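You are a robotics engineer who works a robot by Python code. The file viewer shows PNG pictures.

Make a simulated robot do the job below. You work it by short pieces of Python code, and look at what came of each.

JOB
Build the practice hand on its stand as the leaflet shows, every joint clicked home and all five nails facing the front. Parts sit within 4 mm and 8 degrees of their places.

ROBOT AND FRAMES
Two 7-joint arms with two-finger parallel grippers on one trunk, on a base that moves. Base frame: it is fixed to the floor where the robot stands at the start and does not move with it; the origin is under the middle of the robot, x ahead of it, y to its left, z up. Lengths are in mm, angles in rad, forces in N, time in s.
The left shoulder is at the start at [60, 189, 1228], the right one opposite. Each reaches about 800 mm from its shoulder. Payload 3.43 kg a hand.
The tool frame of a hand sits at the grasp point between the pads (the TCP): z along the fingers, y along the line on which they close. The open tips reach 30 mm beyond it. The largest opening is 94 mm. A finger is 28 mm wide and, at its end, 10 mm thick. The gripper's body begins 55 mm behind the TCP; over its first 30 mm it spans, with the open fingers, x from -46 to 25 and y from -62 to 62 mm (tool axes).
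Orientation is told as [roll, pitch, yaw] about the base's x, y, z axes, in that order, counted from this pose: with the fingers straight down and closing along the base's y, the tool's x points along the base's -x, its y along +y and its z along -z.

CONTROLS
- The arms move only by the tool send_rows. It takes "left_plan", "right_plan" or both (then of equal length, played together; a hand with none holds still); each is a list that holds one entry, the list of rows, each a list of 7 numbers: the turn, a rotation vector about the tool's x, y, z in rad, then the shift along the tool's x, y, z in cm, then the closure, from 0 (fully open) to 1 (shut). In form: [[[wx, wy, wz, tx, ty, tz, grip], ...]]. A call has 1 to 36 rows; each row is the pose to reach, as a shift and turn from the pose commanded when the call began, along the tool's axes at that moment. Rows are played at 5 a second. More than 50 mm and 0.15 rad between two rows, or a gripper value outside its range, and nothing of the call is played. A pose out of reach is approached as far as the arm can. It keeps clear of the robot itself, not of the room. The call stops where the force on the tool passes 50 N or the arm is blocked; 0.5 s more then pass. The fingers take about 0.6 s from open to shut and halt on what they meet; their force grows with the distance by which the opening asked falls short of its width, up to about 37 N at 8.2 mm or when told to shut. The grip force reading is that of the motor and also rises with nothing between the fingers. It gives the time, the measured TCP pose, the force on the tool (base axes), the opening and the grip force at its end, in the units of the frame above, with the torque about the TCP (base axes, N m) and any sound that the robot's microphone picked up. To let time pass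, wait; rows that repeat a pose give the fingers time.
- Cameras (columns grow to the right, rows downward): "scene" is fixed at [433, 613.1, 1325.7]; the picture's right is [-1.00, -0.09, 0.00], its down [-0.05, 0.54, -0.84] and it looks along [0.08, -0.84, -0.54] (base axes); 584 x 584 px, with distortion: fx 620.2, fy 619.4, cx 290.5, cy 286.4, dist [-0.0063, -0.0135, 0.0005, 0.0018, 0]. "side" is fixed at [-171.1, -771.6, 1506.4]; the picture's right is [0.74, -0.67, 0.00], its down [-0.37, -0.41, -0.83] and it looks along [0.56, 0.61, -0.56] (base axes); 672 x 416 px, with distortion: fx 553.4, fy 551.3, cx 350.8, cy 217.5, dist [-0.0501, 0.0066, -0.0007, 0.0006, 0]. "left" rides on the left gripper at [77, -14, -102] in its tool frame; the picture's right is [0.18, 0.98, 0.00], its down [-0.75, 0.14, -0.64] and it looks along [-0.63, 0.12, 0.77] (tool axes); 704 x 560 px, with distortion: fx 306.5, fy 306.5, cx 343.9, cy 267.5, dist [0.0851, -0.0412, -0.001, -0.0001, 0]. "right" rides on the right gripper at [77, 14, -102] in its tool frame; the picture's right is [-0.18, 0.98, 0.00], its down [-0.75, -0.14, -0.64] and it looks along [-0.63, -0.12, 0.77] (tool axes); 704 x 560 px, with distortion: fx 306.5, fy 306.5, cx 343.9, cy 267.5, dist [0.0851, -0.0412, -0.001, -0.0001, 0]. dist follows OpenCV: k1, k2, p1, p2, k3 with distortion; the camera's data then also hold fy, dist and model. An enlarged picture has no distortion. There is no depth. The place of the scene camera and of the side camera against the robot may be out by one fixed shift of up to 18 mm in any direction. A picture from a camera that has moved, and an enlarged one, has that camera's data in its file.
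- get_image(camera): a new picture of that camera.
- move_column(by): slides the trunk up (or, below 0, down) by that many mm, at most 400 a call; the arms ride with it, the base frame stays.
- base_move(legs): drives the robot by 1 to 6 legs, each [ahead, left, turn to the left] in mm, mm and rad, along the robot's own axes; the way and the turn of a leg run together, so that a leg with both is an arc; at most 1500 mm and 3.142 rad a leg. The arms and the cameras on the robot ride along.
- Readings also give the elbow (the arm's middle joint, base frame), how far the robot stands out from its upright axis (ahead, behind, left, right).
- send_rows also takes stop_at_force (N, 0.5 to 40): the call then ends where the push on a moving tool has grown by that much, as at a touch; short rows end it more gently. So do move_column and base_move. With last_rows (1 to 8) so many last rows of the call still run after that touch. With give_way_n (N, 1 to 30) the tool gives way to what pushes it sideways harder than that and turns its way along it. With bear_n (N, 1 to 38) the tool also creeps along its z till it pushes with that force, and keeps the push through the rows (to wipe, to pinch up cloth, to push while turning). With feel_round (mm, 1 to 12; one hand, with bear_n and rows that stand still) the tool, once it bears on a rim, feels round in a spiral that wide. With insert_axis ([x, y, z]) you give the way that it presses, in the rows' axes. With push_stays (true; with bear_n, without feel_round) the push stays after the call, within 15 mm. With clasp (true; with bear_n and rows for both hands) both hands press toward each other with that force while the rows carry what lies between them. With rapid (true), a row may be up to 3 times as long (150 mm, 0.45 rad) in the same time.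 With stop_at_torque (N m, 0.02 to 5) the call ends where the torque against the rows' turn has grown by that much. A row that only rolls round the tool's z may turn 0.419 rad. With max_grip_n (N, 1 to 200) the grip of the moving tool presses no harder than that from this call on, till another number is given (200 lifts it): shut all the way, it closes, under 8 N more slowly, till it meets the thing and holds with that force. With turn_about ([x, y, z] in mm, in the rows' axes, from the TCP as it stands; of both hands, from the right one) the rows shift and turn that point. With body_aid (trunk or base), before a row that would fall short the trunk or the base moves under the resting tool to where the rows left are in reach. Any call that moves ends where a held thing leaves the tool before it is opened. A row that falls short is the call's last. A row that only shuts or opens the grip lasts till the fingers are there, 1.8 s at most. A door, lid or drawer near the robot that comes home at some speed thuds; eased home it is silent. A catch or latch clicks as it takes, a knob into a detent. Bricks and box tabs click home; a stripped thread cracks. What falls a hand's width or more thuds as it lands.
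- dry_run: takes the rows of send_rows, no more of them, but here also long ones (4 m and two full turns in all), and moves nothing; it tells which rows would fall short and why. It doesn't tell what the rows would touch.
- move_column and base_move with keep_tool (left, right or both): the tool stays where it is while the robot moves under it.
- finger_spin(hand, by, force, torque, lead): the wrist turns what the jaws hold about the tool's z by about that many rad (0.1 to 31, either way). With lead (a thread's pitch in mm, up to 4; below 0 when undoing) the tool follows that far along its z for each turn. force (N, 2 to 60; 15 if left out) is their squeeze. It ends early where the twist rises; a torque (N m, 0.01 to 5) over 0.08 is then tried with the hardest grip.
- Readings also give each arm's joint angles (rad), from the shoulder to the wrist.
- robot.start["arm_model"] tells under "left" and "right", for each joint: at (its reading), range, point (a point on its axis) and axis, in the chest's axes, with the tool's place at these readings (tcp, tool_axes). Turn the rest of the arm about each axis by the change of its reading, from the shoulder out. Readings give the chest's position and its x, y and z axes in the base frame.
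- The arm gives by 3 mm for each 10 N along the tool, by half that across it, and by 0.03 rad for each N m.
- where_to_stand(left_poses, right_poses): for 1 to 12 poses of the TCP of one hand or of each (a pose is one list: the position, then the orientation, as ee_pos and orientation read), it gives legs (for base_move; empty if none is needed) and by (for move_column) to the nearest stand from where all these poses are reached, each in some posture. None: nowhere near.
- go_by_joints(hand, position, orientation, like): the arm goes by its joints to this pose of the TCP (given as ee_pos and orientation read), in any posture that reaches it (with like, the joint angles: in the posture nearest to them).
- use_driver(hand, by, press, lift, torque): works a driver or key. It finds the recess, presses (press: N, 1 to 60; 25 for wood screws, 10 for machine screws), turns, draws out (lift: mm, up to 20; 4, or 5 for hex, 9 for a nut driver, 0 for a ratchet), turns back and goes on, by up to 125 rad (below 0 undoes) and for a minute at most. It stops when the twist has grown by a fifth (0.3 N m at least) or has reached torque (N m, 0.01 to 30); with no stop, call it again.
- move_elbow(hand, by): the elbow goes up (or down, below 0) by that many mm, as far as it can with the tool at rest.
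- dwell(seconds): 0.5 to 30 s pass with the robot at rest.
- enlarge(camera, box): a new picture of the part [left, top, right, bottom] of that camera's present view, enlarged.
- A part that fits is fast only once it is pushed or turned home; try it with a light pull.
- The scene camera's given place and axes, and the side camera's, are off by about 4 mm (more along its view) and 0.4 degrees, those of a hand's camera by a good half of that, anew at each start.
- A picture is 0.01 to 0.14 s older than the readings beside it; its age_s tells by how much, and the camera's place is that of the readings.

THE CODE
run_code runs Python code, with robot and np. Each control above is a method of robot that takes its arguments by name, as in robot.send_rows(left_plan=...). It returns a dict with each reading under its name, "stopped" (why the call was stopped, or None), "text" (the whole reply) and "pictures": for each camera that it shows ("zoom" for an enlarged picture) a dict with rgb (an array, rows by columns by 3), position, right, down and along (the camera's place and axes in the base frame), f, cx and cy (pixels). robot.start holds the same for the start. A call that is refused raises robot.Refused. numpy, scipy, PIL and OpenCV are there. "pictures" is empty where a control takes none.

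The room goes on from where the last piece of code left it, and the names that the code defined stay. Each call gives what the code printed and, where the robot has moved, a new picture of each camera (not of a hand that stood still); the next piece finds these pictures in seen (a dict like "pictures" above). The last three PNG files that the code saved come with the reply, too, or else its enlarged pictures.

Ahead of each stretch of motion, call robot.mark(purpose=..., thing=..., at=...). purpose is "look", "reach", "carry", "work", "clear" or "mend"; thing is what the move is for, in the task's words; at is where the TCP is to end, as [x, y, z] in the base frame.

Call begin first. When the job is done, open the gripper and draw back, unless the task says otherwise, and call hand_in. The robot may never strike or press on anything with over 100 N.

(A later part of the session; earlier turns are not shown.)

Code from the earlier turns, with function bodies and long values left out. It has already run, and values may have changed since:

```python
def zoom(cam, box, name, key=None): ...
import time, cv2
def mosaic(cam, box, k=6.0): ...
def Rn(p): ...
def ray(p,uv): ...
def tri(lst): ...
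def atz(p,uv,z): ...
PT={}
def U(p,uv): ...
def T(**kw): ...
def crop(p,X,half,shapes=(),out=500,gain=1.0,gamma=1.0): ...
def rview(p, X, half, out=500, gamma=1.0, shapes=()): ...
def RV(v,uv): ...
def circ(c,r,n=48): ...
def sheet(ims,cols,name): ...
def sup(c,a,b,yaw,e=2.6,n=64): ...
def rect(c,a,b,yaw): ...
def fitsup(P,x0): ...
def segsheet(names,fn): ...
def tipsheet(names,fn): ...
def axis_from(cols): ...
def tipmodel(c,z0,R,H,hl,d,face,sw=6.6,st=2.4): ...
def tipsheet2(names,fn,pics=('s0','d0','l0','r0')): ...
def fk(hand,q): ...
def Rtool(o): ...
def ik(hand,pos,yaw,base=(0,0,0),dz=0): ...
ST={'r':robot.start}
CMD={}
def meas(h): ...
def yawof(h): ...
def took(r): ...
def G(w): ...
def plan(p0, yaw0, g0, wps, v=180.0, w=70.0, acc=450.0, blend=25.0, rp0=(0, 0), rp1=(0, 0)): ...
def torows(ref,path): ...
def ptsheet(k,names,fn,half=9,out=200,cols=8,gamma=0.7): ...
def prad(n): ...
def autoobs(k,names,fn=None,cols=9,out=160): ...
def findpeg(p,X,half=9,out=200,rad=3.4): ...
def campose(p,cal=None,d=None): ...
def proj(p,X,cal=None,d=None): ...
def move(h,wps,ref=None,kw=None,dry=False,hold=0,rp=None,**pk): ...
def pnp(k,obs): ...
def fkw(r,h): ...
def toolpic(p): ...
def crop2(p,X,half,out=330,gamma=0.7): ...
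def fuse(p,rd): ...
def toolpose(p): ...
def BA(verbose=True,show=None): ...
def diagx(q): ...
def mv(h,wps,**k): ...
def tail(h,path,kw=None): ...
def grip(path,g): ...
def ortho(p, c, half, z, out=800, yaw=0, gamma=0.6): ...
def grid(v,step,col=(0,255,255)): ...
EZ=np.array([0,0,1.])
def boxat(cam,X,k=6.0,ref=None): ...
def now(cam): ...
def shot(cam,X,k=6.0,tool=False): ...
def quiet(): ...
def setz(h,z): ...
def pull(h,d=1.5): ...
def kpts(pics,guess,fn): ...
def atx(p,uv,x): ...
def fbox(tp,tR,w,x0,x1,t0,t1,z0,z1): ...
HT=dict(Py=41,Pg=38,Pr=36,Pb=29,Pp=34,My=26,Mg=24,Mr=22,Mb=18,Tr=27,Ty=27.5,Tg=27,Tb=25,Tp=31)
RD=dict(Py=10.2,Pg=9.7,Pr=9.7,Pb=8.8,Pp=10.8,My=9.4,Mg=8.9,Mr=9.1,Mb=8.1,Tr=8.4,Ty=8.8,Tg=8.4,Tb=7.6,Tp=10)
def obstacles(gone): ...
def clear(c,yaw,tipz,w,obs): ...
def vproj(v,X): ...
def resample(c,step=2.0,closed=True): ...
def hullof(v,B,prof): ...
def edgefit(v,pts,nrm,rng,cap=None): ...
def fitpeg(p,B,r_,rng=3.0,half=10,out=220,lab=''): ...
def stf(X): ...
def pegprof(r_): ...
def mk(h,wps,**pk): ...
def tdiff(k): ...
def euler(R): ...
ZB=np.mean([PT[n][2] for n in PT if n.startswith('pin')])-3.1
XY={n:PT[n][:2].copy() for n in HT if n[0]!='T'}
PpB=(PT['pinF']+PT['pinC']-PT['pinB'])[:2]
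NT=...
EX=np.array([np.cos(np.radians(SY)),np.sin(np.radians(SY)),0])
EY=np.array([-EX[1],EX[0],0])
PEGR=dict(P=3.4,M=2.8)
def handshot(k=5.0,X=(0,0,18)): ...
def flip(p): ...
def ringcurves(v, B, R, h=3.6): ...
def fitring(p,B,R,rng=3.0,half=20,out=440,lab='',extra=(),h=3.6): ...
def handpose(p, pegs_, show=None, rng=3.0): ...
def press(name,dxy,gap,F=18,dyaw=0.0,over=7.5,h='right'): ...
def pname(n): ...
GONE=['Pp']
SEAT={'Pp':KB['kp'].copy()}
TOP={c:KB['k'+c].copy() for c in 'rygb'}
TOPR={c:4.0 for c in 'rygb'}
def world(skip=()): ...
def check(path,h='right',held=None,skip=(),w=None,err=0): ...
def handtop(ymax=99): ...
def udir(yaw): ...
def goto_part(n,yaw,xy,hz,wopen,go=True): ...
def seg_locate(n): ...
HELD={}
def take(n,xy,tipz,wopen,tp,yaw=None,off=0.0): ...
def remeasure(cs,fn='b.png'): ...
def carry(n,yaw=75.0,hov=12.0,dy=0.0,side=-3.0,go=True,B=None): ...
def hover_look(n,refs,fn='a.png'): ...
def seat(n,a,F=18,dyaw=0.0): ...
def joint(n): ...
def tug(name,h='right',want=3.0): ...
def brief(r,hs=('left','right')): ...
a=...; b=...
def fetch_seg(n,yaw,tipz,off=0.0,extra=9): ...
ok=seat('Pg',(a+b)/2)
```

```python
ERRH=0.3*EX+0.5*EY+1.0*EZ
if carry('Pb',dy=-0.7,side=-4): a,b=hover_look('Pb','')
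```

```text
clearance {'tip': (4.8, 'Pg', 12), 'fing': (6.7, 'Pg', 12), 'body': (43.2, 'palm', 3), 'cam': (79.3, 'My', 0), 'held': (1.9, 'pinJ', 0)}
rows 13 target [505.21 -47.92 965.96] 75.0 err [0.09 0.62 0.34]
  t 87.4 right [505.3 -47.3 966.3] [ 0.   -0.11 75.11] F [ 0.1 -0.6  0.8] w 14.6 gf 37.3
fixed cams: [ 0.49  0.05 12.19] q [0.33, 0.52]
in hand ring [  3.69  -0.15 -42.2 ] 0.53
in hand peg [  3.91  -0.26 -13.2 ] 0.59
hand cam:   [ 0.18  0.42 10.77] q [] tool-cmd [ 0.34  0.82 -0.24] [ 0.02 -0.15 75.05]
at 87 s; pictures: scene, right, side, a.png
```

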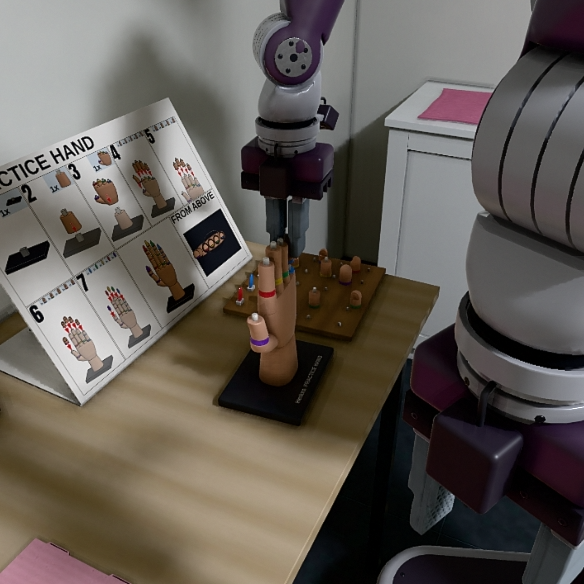

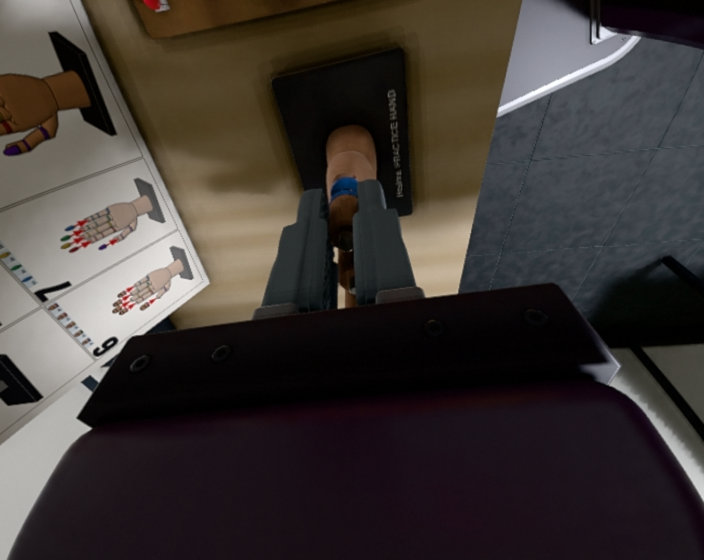

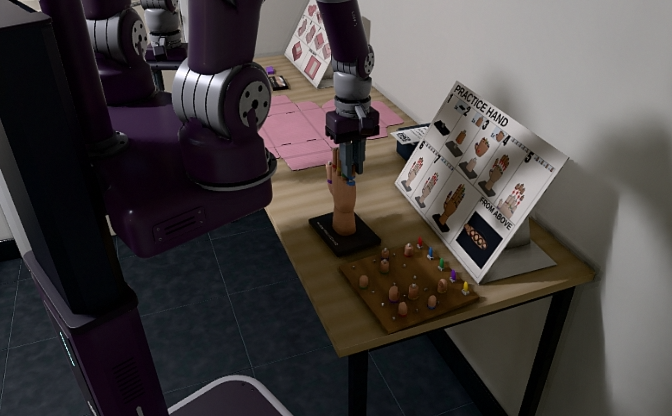

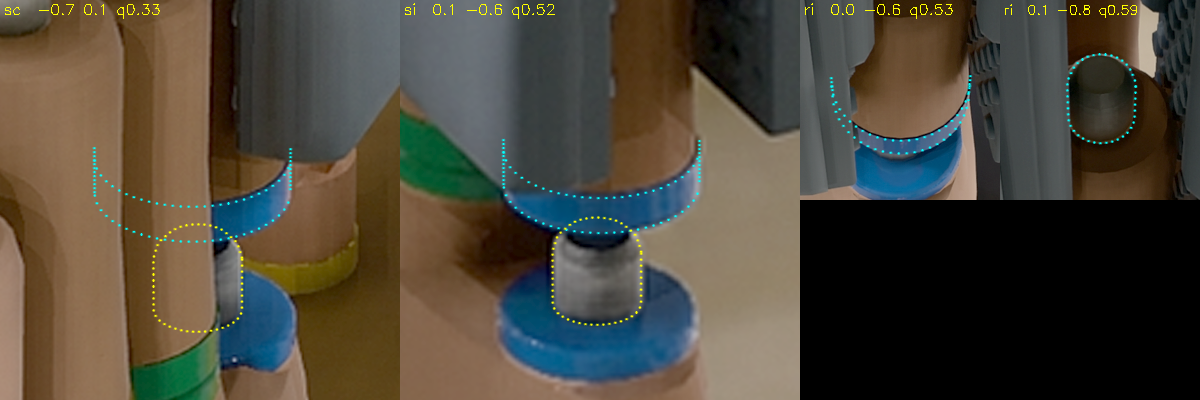

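```python
BY=-15.9; BX=np.array([np.cos(np.radians(BY)),np.sin(np.radians(BY)),0]); BYv=np.array([-BX[1],BX[0],0])
def obstacles(gone):
    o=[]
    for n in HT:
        if n in gone: continue
        o.append((n,XY[n],RD[n],HT[n]))
        if n[0]!='T': o.append((n,XY[n],3.0,HT[n]+7.2))
    for n in PT:
        if n.startswith('pin'): o.append((n,PT[n][:2],2.4,6.5))
    o.append(('pinJ',(PT['pinH']+PT['pinE']-PT['pinI'])[:2],2.4,6.5))
    for n,xy in(('Pp',PpB),('Py',XY['Py']),('Pg',XY['Pg']),('Pr',XY['Pr'])):
        if n in gone: o.append(('pin'+n,xy,2.4,6.5))
    for n in NT:
        if n not in gone:
            for y in(-4,0,4): o.append((n,(NT[n]+y*BYv)[:2],3.0,31))
    return o
ok=seat('Pb',np.array([0.4,0.15,11.6])); joint('Pb'); print(ok)
if ok: fetch_seg('Mr',75,9.5)
```

```text
rows 4 target [504.79 -47.96 946.86] 75.0 err [1.11 0.26 7.44]
  t 89.0 right [505.9 -47.7 954.3] [ 0.11 -0.23 75.11] F [-2.2  1.   1.5] w 14.5 gf 37.3
  | heard: snap | stopped in row 4 (right hand): the force on the tool changed by as much as was asked; the commanded pose now l
sank 12.0 of 11.6, snap True
rows 3 target [504.79 -47.96 956.09] 75.0 err [ 1.11  0.36 -1.69]
  t 89.7 right [505.9 -47.6 954.4] [ 0.11 -0.11 75.11] F [-0.4  1.4 -5. ] w 14.5 gf 37.7
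TUG 1.7 mm asked, rose 0.1, Fz -5.0
True
clearance {'tip': (4.1, 'Pb', 0), 'fing': (7.3, 'Pg', 0), 'body': (37.1, 'pegb', 6), 'cam': (88.4, 'pegg', 0)}
rows 11 target [ 555.75 -171.33  835.39] 75.0 err [-0.35 -0.77 -0.89]
  t 93.4 right [ 555.4 -172.1  834.5] [ 0.    0.   75.11] F [ 0.3 -0.6  1.1] w 27.7 gf 0.0
tool-cmd [-0.01 -0.64 -1.91] eul [ 0.03 -0.07 75.12] q 0.6892410185256741
clearance {'tip': (3.6, 'pinH', 2), 'fing': (5.8, 'Nr', 2), 'body': (54.4, 'palm', 1), 'cam': (77.5, 'My', 2)}
rows 4 target [ 555.75 -171.33  809.69] 75.0 err [ 1.15 -1.77  2.21]
  t 94.9 right [ 556.9 -173.1  811.9] [ 0.    0.   75.11] F [-0.6  0.5 -0.2] w 15.2 gf 36.8
at 95 s; pictures: scene, right, side, c.png, a.png
```

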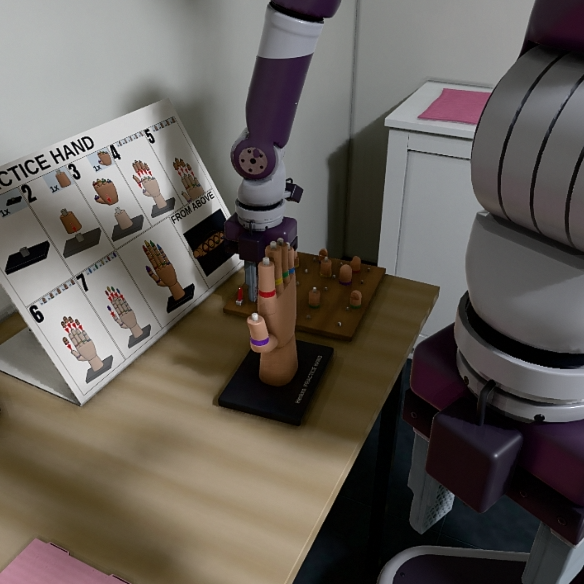

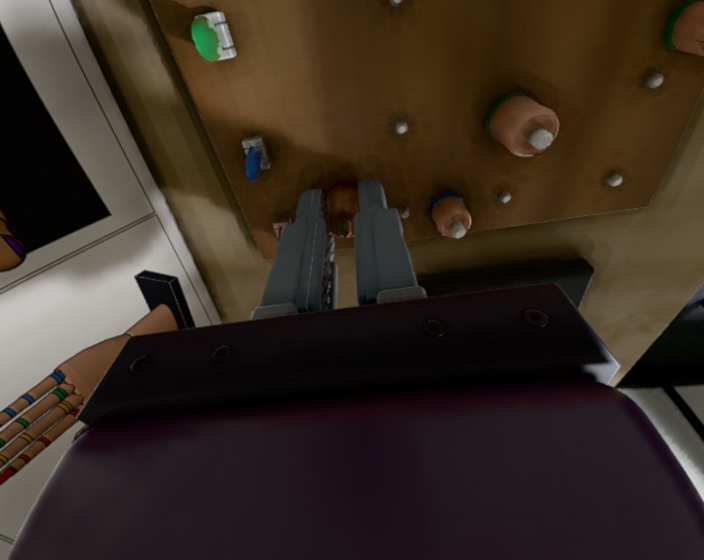

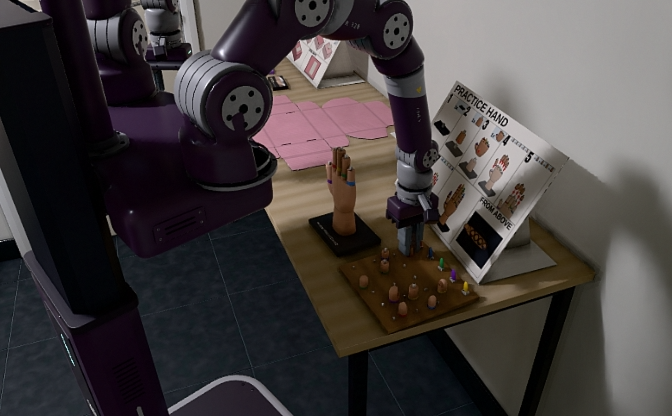

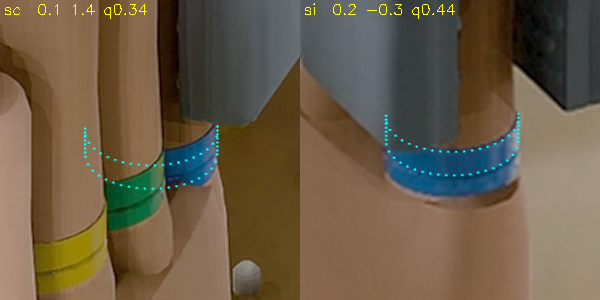

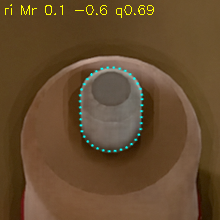

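```python
remeasure('rygb')
if carry('Mr',side=3): a,b=hover_look('Mr','gb')
```

```text
peg r [  0.02  33.04 956.75] change [ 0. -0. -0.] q [0.74, 0.52] 
peg y [  0.    11.   965.75] change [-0.01 -0.07  0.03] q [0.73, 0.58] 
peg g [ -0.   -10.96 958.74] change [-0.01 -0.    0.02] q [0.74, 0.59] 
peg b [ -0.02 -32.97 941.93] change [0.06 0.06 0.16] q [0.45, 0.63] KEPT
clearance {'tip': (8.3, 'pinH', 0), 'fing': (9.1, 'Nr', 0), 'body': (49.3, 'Pb', 5), 'cam': (78.5, 'My', 0), 'held': (4.4, 'Py', 15)}
rows 16 target [ 523.38   19.46 1007.45] 75.0 err [-1.08 -0.66  2.45]
  t 98.5 right [ 522.3   18.8 1009.9] [-0.06  0.06 75.17] F [ 0.1 -0.2 -0.4] w 15.2 gf 36.4
fixed cams: [ 0.05  0.21 11.42] q [0.57, 0.58]
in hand ring [ -0.33   0.01 -39.7 ] 0.54
in hand peg [ -0.28   0.07 -17.7 ] 0.52
hand cam:   [-0.17 -0.65 13.2 ] q [0.82, 0.35] tool-cmd [0.11 0.19 2.2 ] [-0.03  0.03 75.12]
at 99 s; pictures: scene, right, side, b.png, a.png
```

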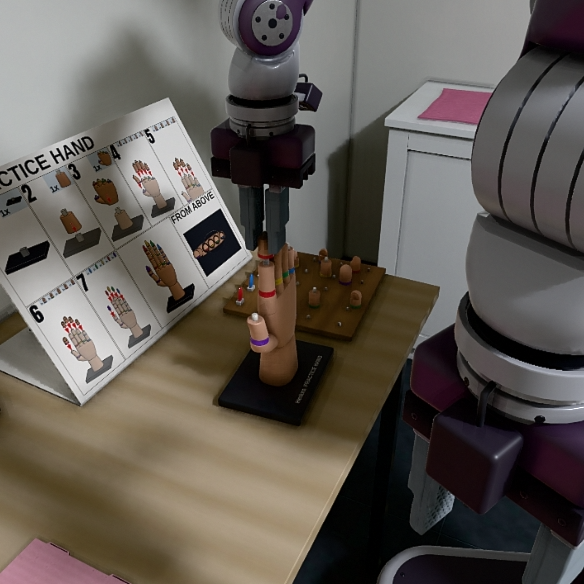

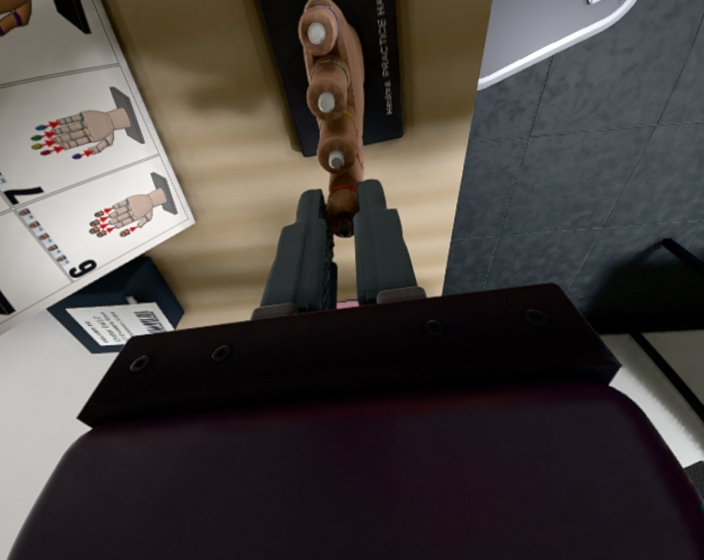

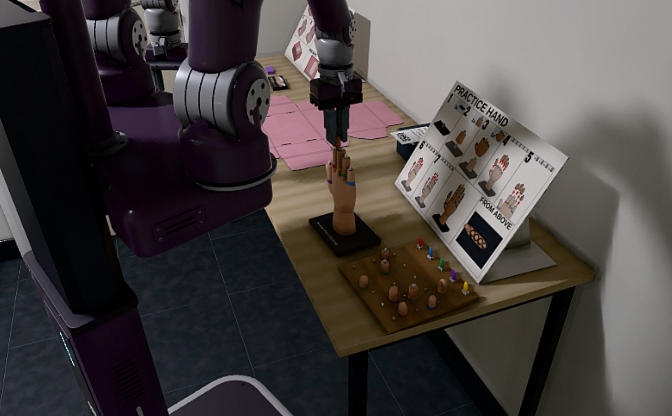

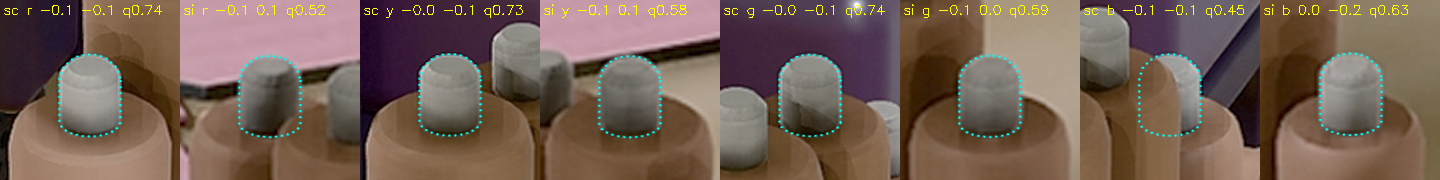

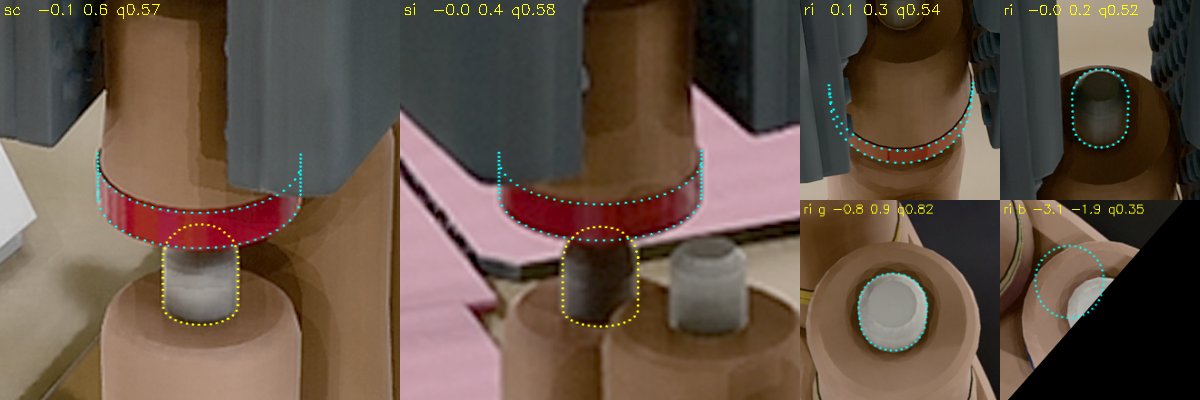

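```python
ok=seat('Mr',np.array([0.0,0.2,11.2])); joint('Mr'); print(ok)
print([(y,round(clear(XY['My'],y,10,27.8,obstacles(GONE+['My']))[0],1)) for y in range(50,140,6)])
if ok: fetch_seg('My',118,10)
```

```text
rows 4 target [523.33  19.26 988.75] 75.0 err [ 0.57 -0.26  8.65]
  t 100.1 right [523.9  19.  997.4] [-0.06  0.06 75.17] F [-1.3  0.2  1.6] w 15.2 gf 37.0
  | heard: snap | stopped in row 4 (right hand): the force on the tool changed by as much as was asked; the commanded pose now l
sank 12.5 of 11.2, snap True
rows 3 target [523.33  19.26 998.02] 75.0 err [ 0.37 -0.46 -0.52]
  t 100.8 right [523.7  18.8 997.5] [-0.06 -0.06 75.17] F [-0.7  0.5 -4.7] w 15.2 gf 37.1
TUG 1.8 mm asked, rose 0.1, Fz -4.7
True
[(50, np.float64(2.6)), (56, np.float64(3.0)), (62, np.float64(3.0)), (68, np.float64(2.7)), (74, np.float64(1.9)), (80, np.float64(0.7)), (86, np.float64(-0.5)), (92, np.float64(-0.7)), (98, np.float64(0.4)), (104, np.float64(2.3)), (110, np.float64(4.7)), (116, np.float64(7.1)), (122, np.float64(9.1)), (128, np.float64(10.7)), (134, np.float64(11.9))]
clearance {'tip': (4.5, 'Mr', 0), 'fing': (15.5, 'pegr', 0), 'body': (69.5, 'pegr', 0), 'cam': (92.4, 'pegr', 0)}
rows 16 target [ 464.4  -267.45  839.39] 118.0 err [ 1.   -0.55  1.11]
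  t 106.6 right [ 465.4 -268.   840.5] [ -0.06   0.06 118.03] F [-0.5  0.2  0.5] w 28.1 gf 0.0
tool-cmd [ 0.14 -0.64  0.31] eul [ -0.07   0.12 118.1 ] q 0.7324785017744745
clearance {'tip': (4.8, 'pinG', 3), 'fing': (9.4, 'Tp', 3), 'body': (64.2, 'Tp', 3), 'cam': (81.0, 'Ny', 3)}
rows 5 target [ 464.4  -267.45  810.19] 118.0 err [ 0.5  -0.45  1.51]
  t 108.3 right [ 464.9 -267.9  811.7] [  0.06   0.11 118.14] F [ 0.2 -1.2 -0.2] w 16.1 gf 37.4
at 108 s; pictures: scene, right, side, c.png, a.png
```

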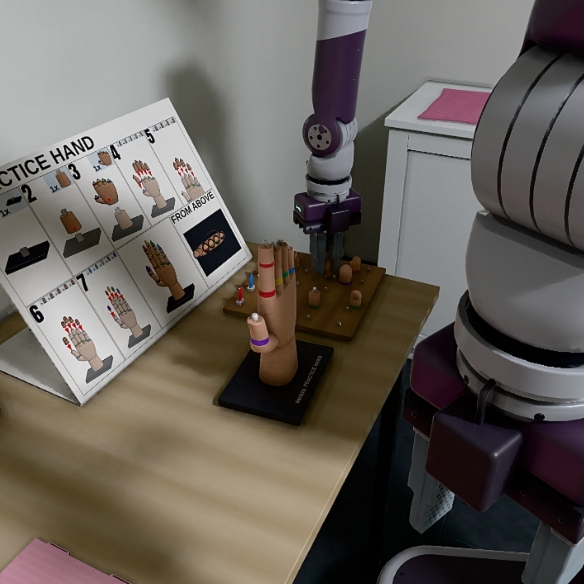

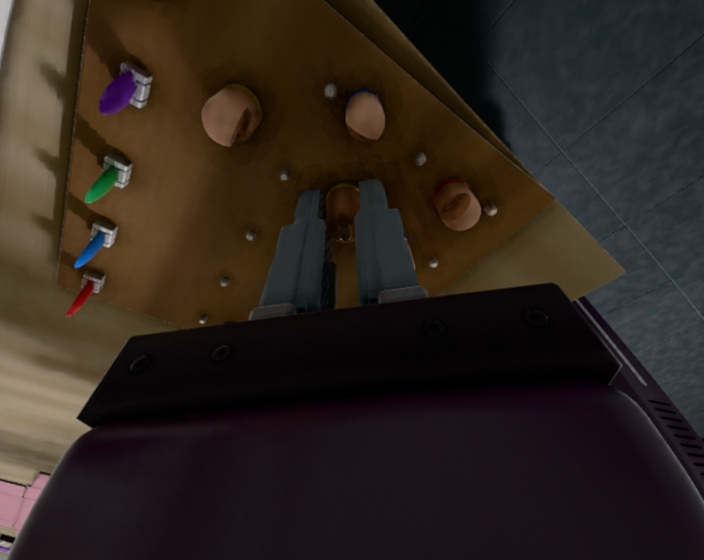

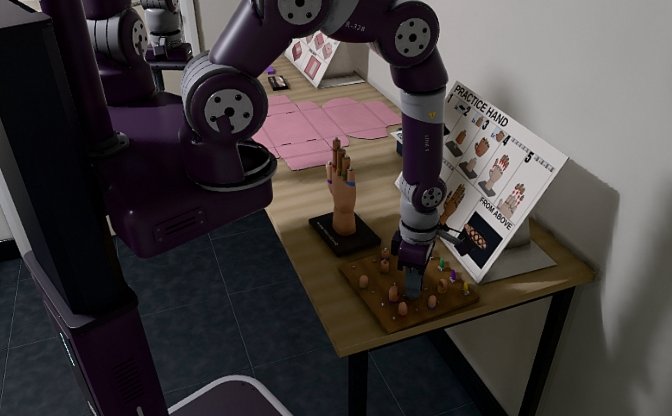

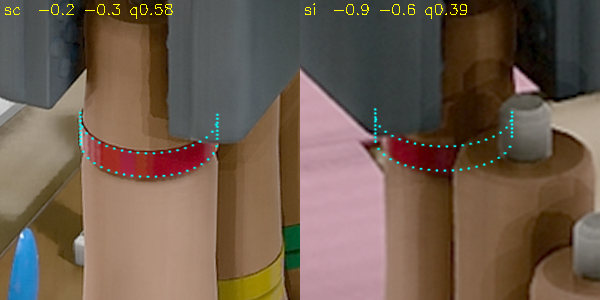

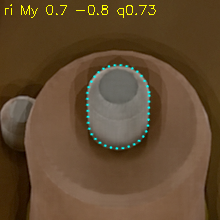

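```python
def hover_look(n,refs,fn='a.png'):
    B=HELD['B']; Bh=B+[0,0,HELD['hov']]+HELD['dy']*EY; ex=[(B,TOPR[n[1]])]
    vs=[fitring(shot(c,Bh),Bh,RD[n],rng=3.0,extra=ex,half=18,out=400) for c in('scene','side')]
    X=tri([(v['p'],v['uv']) for v in vs]); a=stf(X)-stf(B); print('fixed cams:',a,'q',[round(v['q'],2) for v in vs])
    ph=fuse(mosaic('right',[285,20,402,270]),ST['r'])
    (tp,tR),v2,e=handpose(ph,{k:(TOP[k],TOPR[k]) for k in refs}) if refs else (toolpose(ph),[],0)
    fq=flip(ph); o=[-HELD['off'],0,-HELD['dz']]
    v5=fitring(fq,o,RD[n],half=13,out=200,rng=2.5); l=[v5]; Xi=atz(fq,v5['uv'],o[2]); print('in hand ring',Xi,round(v5['q'],2))
    if n[0]!='T':
        v4=fitpeg(fq,[o[0],0,o[2]+HT[n]],PEGR[n[0]],out=200); l.append(v4); print('in hand peg',atz(fq,v4['uv'],o[2]+HT[n]),round(v4['q'],2))
    b=stf(atz(ph,v5['uv'],X[2]))-stf(B); print('hand cam:  ',b,'q',[round(v['q'],2) for v in v2],'tool-cmd',stf(tp)-stf(CMD['right'][0]),euler(tR))
    sm=[cv2.resize(v['im'],(200,200)) for v in (l+v2)[:4]]; sm+=[np.zeros((200,200,3),np.uint8)]*(4-len(sm))
    sheet(vs+[np.vstack([np.hstack(sm[:2]),np.hstack(sm[2:])])],3,fn); HELD.update(tp=tp,tR=tR,ph=ph,vs=vs,Xi=Xi,X=X); return a,b
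remeasure('r')
if carry('My',dy=-0.5,side=-4): a,b=hover_look('My','gb')
```

```text
peg r [  0.09  33.   978.85] change [ 0.07 -0.04  0.1 ] q [0.53, 0.58] 
clearance {'tip': (4.5, 'pinF', 0), 'fing': (10.1, 'Tp', 0), 'body': (65.2, 'Tp', 0), 'cam': (82.0, 'Ny', 0), 'held': (4.2, 'pinF', 0)}
rows 18 target [ 517.53   -2.31 1016.95] 75.0 err [0.37 1.01 0.35]
  t 112.4 right [ 517.9   -1.3 1017.3] [ 0.06 -0.17 75.17] F [-0.4  0.5 -0.5] w 16.1 gf 36.8
fixed cams: [-0.02  0.37 11.02] q [0.53, 0.59]
in hand ring [ -0.43  -0.08 -40.2 ] 0.61
in hand peg [ -0.45   0.12 -14.2 ] 0.5
hand cam:   [-0.05  0.15 11.02] q [0.77, 0.79] tool-cmd [0.18 1.21 0.46] [ 0.07 -0.2  75.22]
at 112 s; pictures: scene, right, side, b.png, a.png
```

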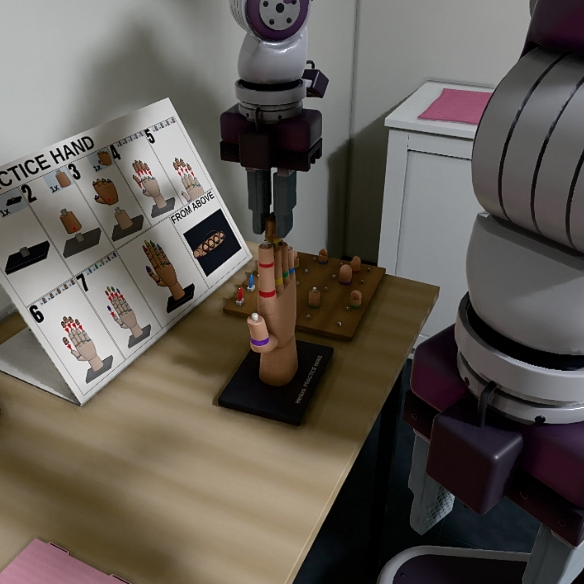

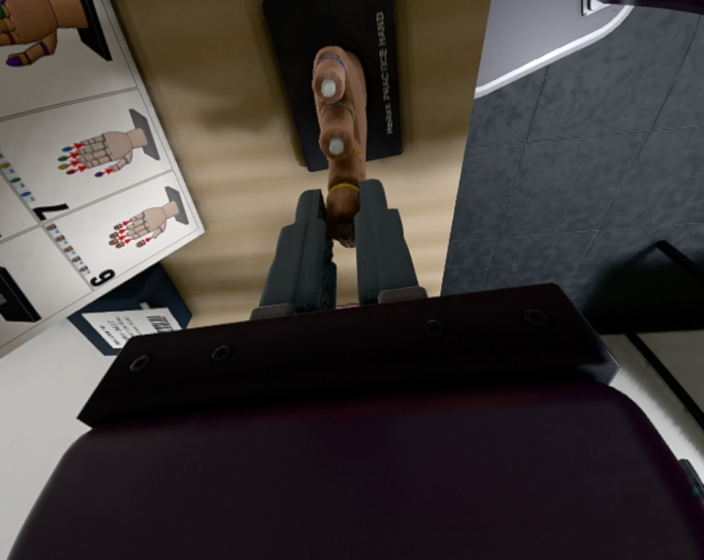

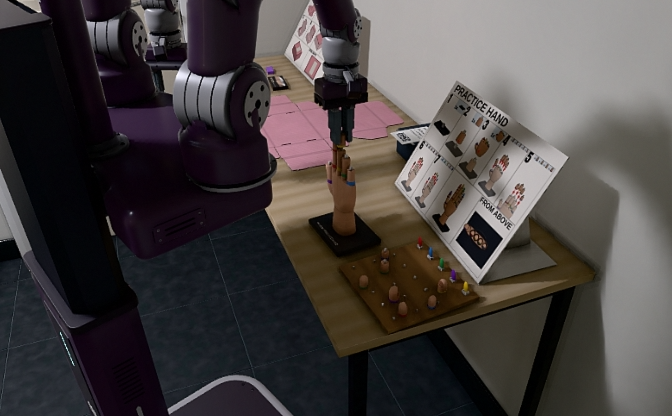

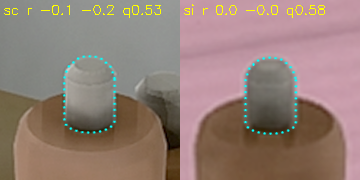

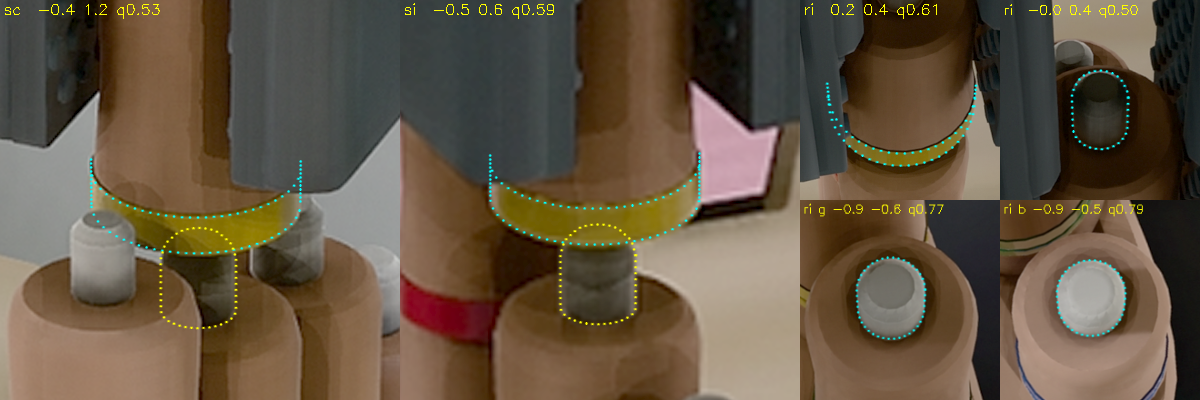

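```python
ok=seat('My',(a+b)/2); joint('My'); print(ok)
if ok: fetch_seg('Mg',75,9,off=-2.5)
```

```text
rows 4 target [517.49  -2.58 998.43] 75.0 err [2.01 0.08 9.27]
  t 113.7 right [ 519.5   -2.5 1007.7] [-0.11  0.   75.  ] F [-1.5 -1.4 17.4] w 16.1 gf 36.6
  | heard: snap
sank 9.6 of 11.0, snap True
rows 3 target [ 517.49   -2.58 1001.43] 75.0 err [2.11 0.08 6.37]
  t 114.3 right [ 519.6   -2.5 1007.8] [ 0.  0. 75.] F [-1.5 -0.3 12. ] w 16.1 gf 37.0
rows 3 target [ 517.49   -2.58 1004.43] 75.0 err [ 2.11 -0.42  3.37]
  t 115.0 right [ 519.6   -3.  1007.8] [ 0.06 -0.11 75.  ] F [-0.7  0.7  4.3] w 16.1 gf 36.8
TUG 6.0 mm asked, rose 0.1, Fz 4.3
False
at 115 s; pictures: scene, right, side, c.png
```

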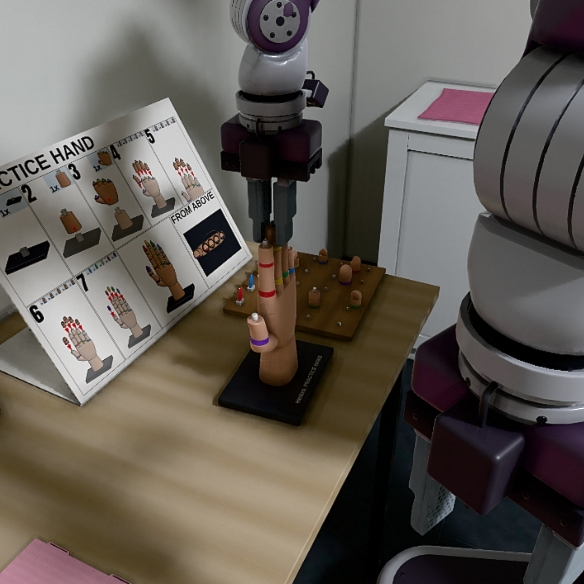

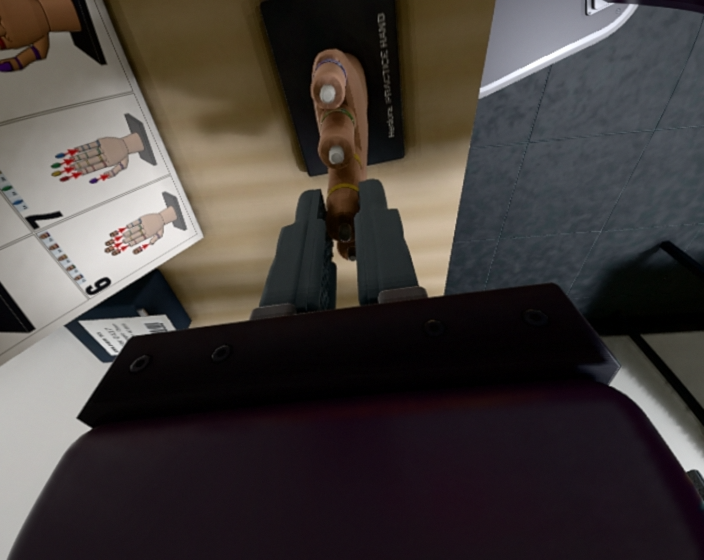

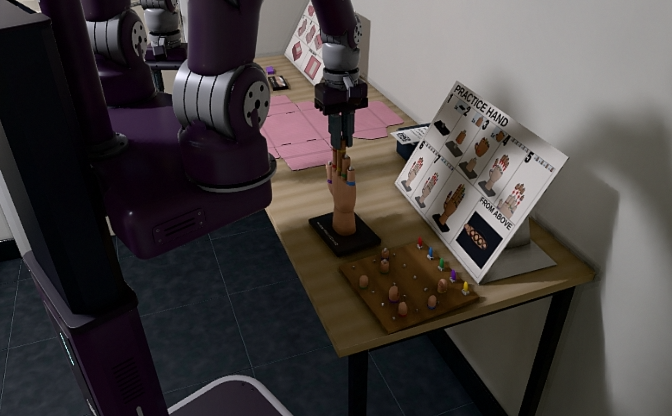

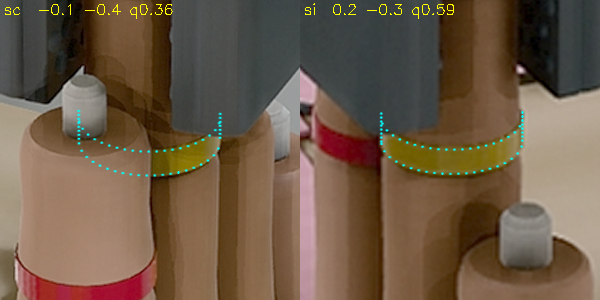

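```python
def tug(name,h='right',want=3.0):
    z0=ST['r'][h+'_ee_pos'][2]; tot=0
    for it in range(2):
        fz=ST['r'][h+'_wrist_force'][2]; d=float(np.clip((fz+want)/(2.7 if it==0 else 3.8),0.6,8.5)); tot+=d
        robot.mark(purpose='work',thing=name,at=[float(x) for x in CMD[h][0]+[0,0,d]])
        r=pull(h,d); dz=r[h+'_ee_pos'][2]-z0; f=r[h+'_wrist_force'][2]
        if f<-1.4 or dz>0.9: break
    print('TUG %.1f mm asked, rose %.1f, Fz %.1f'%(tot,dz,f)); return f<-1.4 and dz<0.9
def seat(n,a,F=17,dyaw=0.0):
    z0=ST['r']['right_ee_pos'][2]; r=press(pname(n),(-a[0],-a[1]),a[2],F,dyaw,over=10); snap='snap' in r['text'] or 'click' in r['text']
    print('sank %.1f of %.1f, snap %s'%(z0-r['right_ee_pos'][2],a[2],snap))
    if not snap: return False
    ok=tug(pname(n))
    if ok: done(n)
    return ok
def done(n):
    SEAT[n]=HELD['B'].copy()
    if n[0] in 'PM': TOP[n[1]]=HELD['B']+[0,0,HT[n]]; TOPR[n[1]]=PEGR[n[0]]
ok=tug(pname('My'))
if ok: done('My'); fetch_seg('Mg',75,9,off=-2.5)
```

```text
rows 3 target [ 517.49   -2.58 1007.14] 75.0 err [ 2.11 -0.42  0.66]
  t 115.7 right [ 519.6   -3.  1007.8] [ 0.06 -0.11 74.94] F [ 0.   1.1 -3.9] w 16.1 gf 37.0
TUG 2.7 mm asked, rose 0.0, Fz -3.9
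clearance {'tip': (4.6, 'My', 0), 'fing': (13.1, 'pegy', 0), 'body': (62.8, 'pegb', 8), 'cam': (89.0, 'pegy', 0)}
rows 14 target [ 477.33 -178.91  837.39] 75.0 err [ 0.57 -0.99  1.71]
  t 120.5 right [ 477.9 -179.9  839.1] [ 0.   -0.11 75.  ] F [0.3 0.3 0.6] w 27.1 gf 0.1
tool-cmd [0.18 0.26 0.92] eul [-0.02 -0.19 75.03] q 0.7365746026171803
clearance {'tip': (18.1, 'Mb', 2), 'fing': (24.2, 'Tg', 3), 'body': (67.2, 'Tg', 3), 'cam': (78.2, 'Tp', 3)}
rows 5 target [ 477.33 -178.91  809.19] 75.0 err [-0.33  1.31 -0.09]
  t 122.1 right [ 477.  -177.6  809.1] [ 0.06 -0.11 75.  ] F [-0.2 -0.3 -0.4] w 15.1 gf 36.8
at 122 s; pictures: scene, right, side, a.png
```

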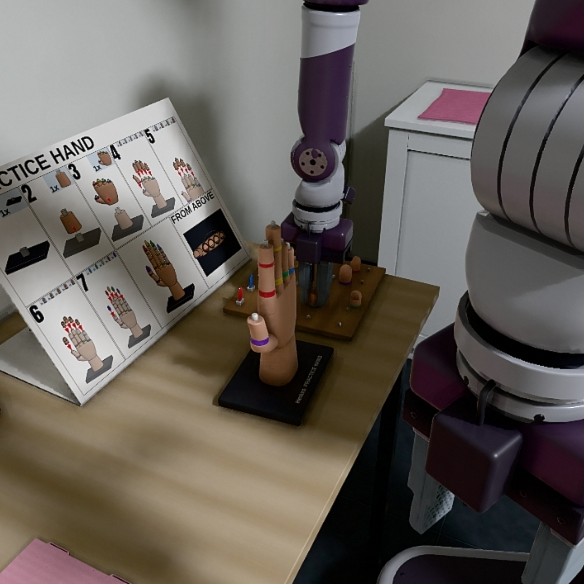

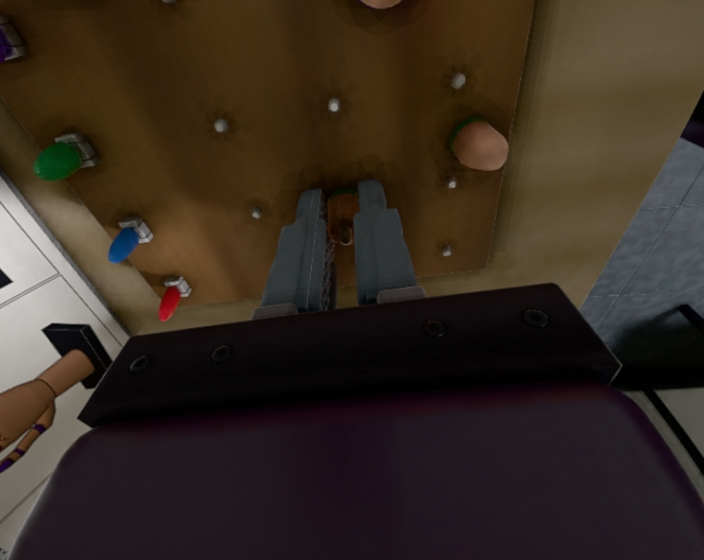

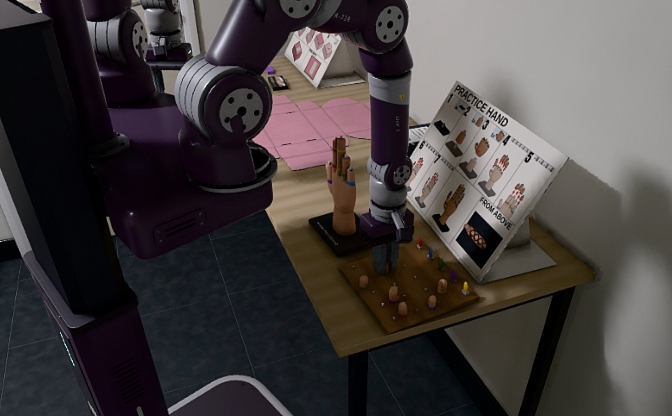

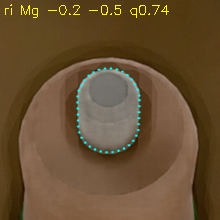

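```python
remeasure('y',None)
if carry('Mg',dy=-0.7,side=-4): a,b=hover_look('Mg','b')
```

```text
peg y [  0.04  11.11 991.86] change [0.04 0.11 0.11] q [0.55, 0.58] 
clearance {'tip': (4.8, 'My', 14), 'fing': (13.0, 'pegy', 14), 'body': (65.9, 'pegy', 14), 'cam': (79.2, 'Tp', 0), 'held': (4.8, 'pegg', 14)}
rows 15 target [ 511.14  -26.14 1008.94] 75.0 err [ 0.96 -1.06 -0.04]
  t 125.5 right [ 512.1  -27.2 1008.9] [ 0.06  0.   75.  ] F [ 0.   0.6 -0.1] w 15.1 gf 36.9
fixed cams: [-0.09 -2.39 11.44] q [0.25, 0.51]
in hand ring [  1.59  -0.23 -39.2 ] 0.58
in hand peg [  1.77  -0.06 -15.2 ] 0.58
hand cam:   [ 0.02 -2.56 11.44] q [0.76] tool-cmd [ 0.15 -0.16 -0.17] [-0.   -0.04 74.98]
at 126 s; pictures: scene, right, side, a.png
```

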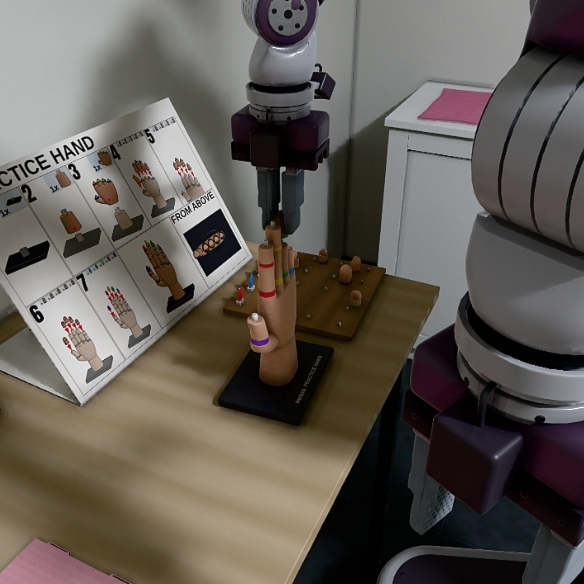

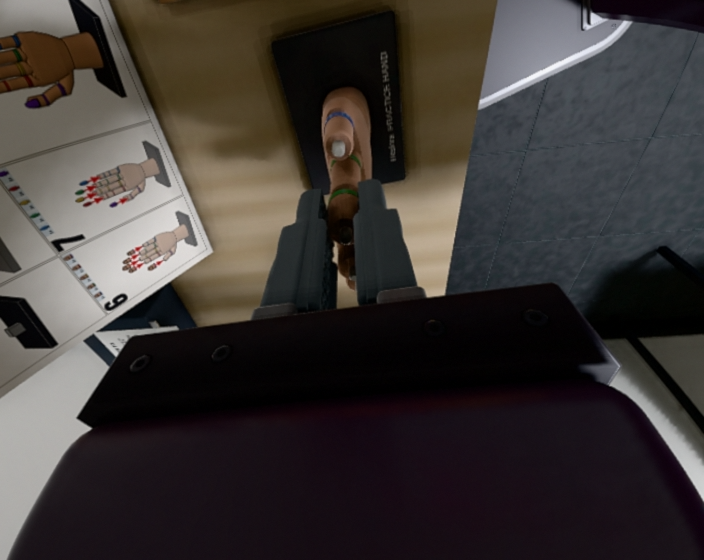

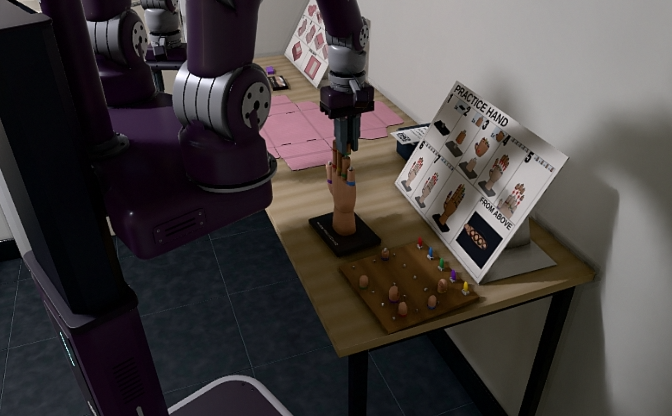

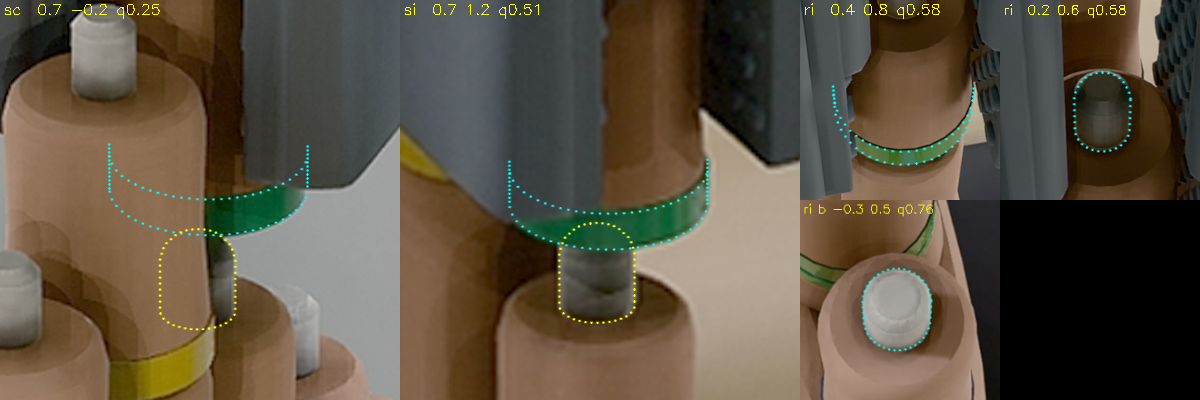

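```python
ok=seat('Mg',(a+b)/2); joint('Mg'); print(ok)
if ok: fetch_seg('Mb',75,8.8,off=-3.5)
```

```text
rows 5 target [511.81 -23.75 987.5 ] 75.0 err [ 0.59 -1.95  9.7 ]
  t 127.2 right [512.4 -25.7 997.2] [ 0.06 -0.11 75.  ] F [-1.9 -1.1  1.4] w 15.1 gf 36.7
  | heard: snap | stopped in row 5 (right hand): the force on the tool changed by as much as was asked; the commanded pose now l
sank 11.7 of 11.4, snap True
rows 3 target [511.81 -23.75 999.13] 75.0 err [ 0.39 -1.65 -1.83]
  t 127.8 right [512.2 -25.4 997.3] [ 0.06  0.   75.  ] F [ 0.5  0.2 -4.2] w 15.1 gf 36.8
TUG 1.6 mm asked, rose 0.1, Fz -4.2
True
clearance {'tip': (4.6, 'Mg', 0), 'fing': (9.2, 'My', 0), 'body': (27.2, 'Mg', 6), 'cam': (90.0, 'pegg', 0)}
rows 12 target [ 510.13 -149.35  831.39] 75.0 err [-0.53  0.15  0.61]
  t 131.2 right [ 509.6 -149.2  832. ] [ 0.17  0.   75.  ] F [-0.3 -0.4  0.6] w 26.1 gf 0.0
tool-cmd [-0.84 -0.7  -0.38] eul [ 0.09  0.01 74.98] q 0.6891389163874585
clearance {'tip': (2.3, 'pinH', 2), 'fing': (29.5, 'pinH', 2), 'body': (42.4, 'palm', 1), 'cam': (78.0, 'Tp', 2)}
rows 4 target [ 510.13 -149.35  808.99] 75.0 err [-0.33  0.05 -0.59]
  t 132.7 right [ 509.8 -149.3  808.4] [ 0.11  0.06 74.94] F [-0.1  0.6  0.8] w 13.7 gf 36.6
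at 133 s; pictures: scene, right, side, c.png, a.png
```

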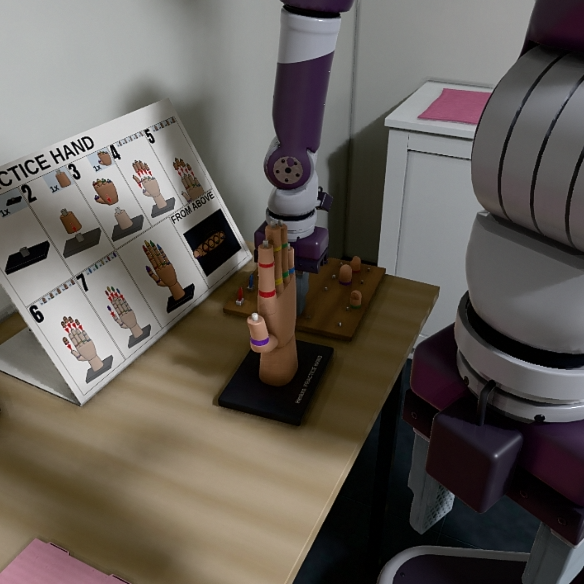

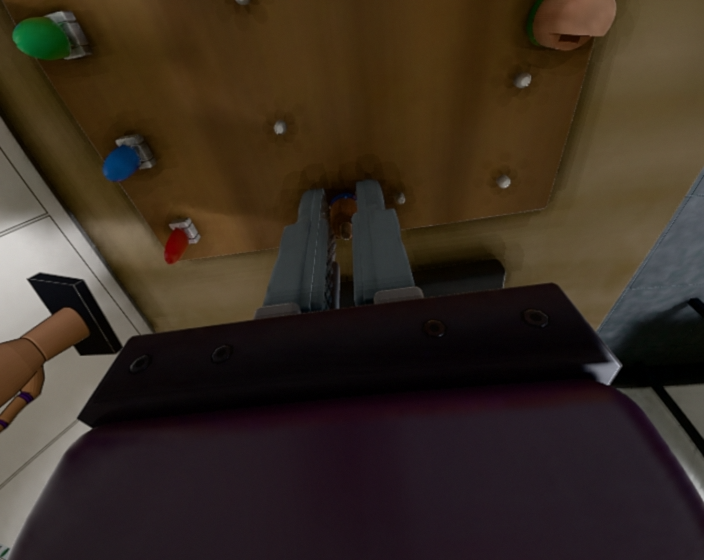

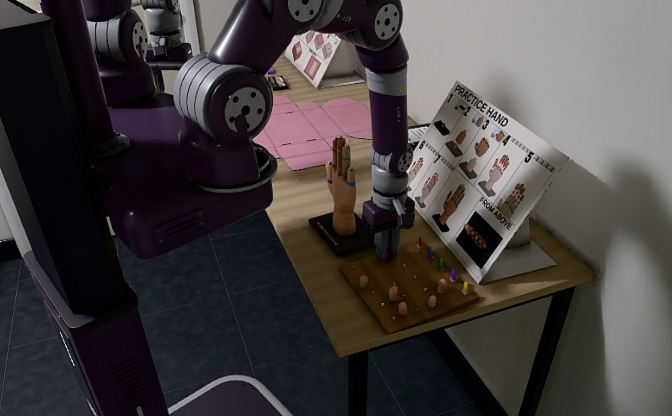

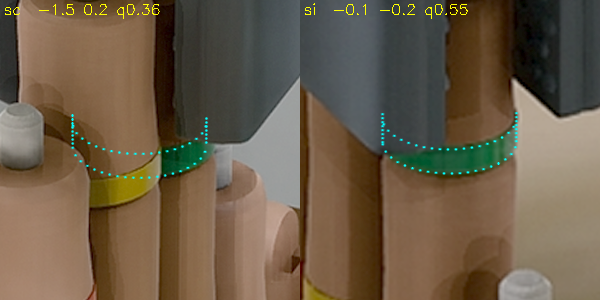

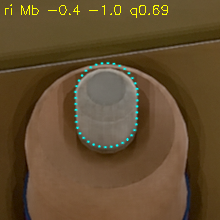

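```python
if carry('Mb',dy=-0.5,side=-4): a,b=hover_look('Mb','')
```

```text
clearance {'tip': (3.4, 'pinH', 0), 'fing': (8.6, 'Mg', 12), 'body': (38.7, 'Pb', 5), 'cam': (79.0, 'Tp', 0), 'held': (4.8, 'pegb', 12)}
rows 13 target [505.14 -48.21 991.76] 75.0 err [ 1.26 -0.89 -0.56]
  t 135.7 right [506.4 -49.1 991.2] [ 0.11  0.06 74.94] F [0.4 0.7 0.5] w 13.7 gf 36.9
fixed cams: [ 0.44 -1.96 10.6 ] q [0.35, 0.46]
in hand ring [  3.05  -0.16 -39.  ] 0.55
in hand peg [  3.06  -0.11 -21.  ] 0.58
hand cam:   [ 0.86 -1.42 10.6 ] q [] tool-cmd [ 1.12  0.39 -1.  ] [ 0.1   0.05 74.99]
at 136 s; pictures: scene, right, side, a.png
```

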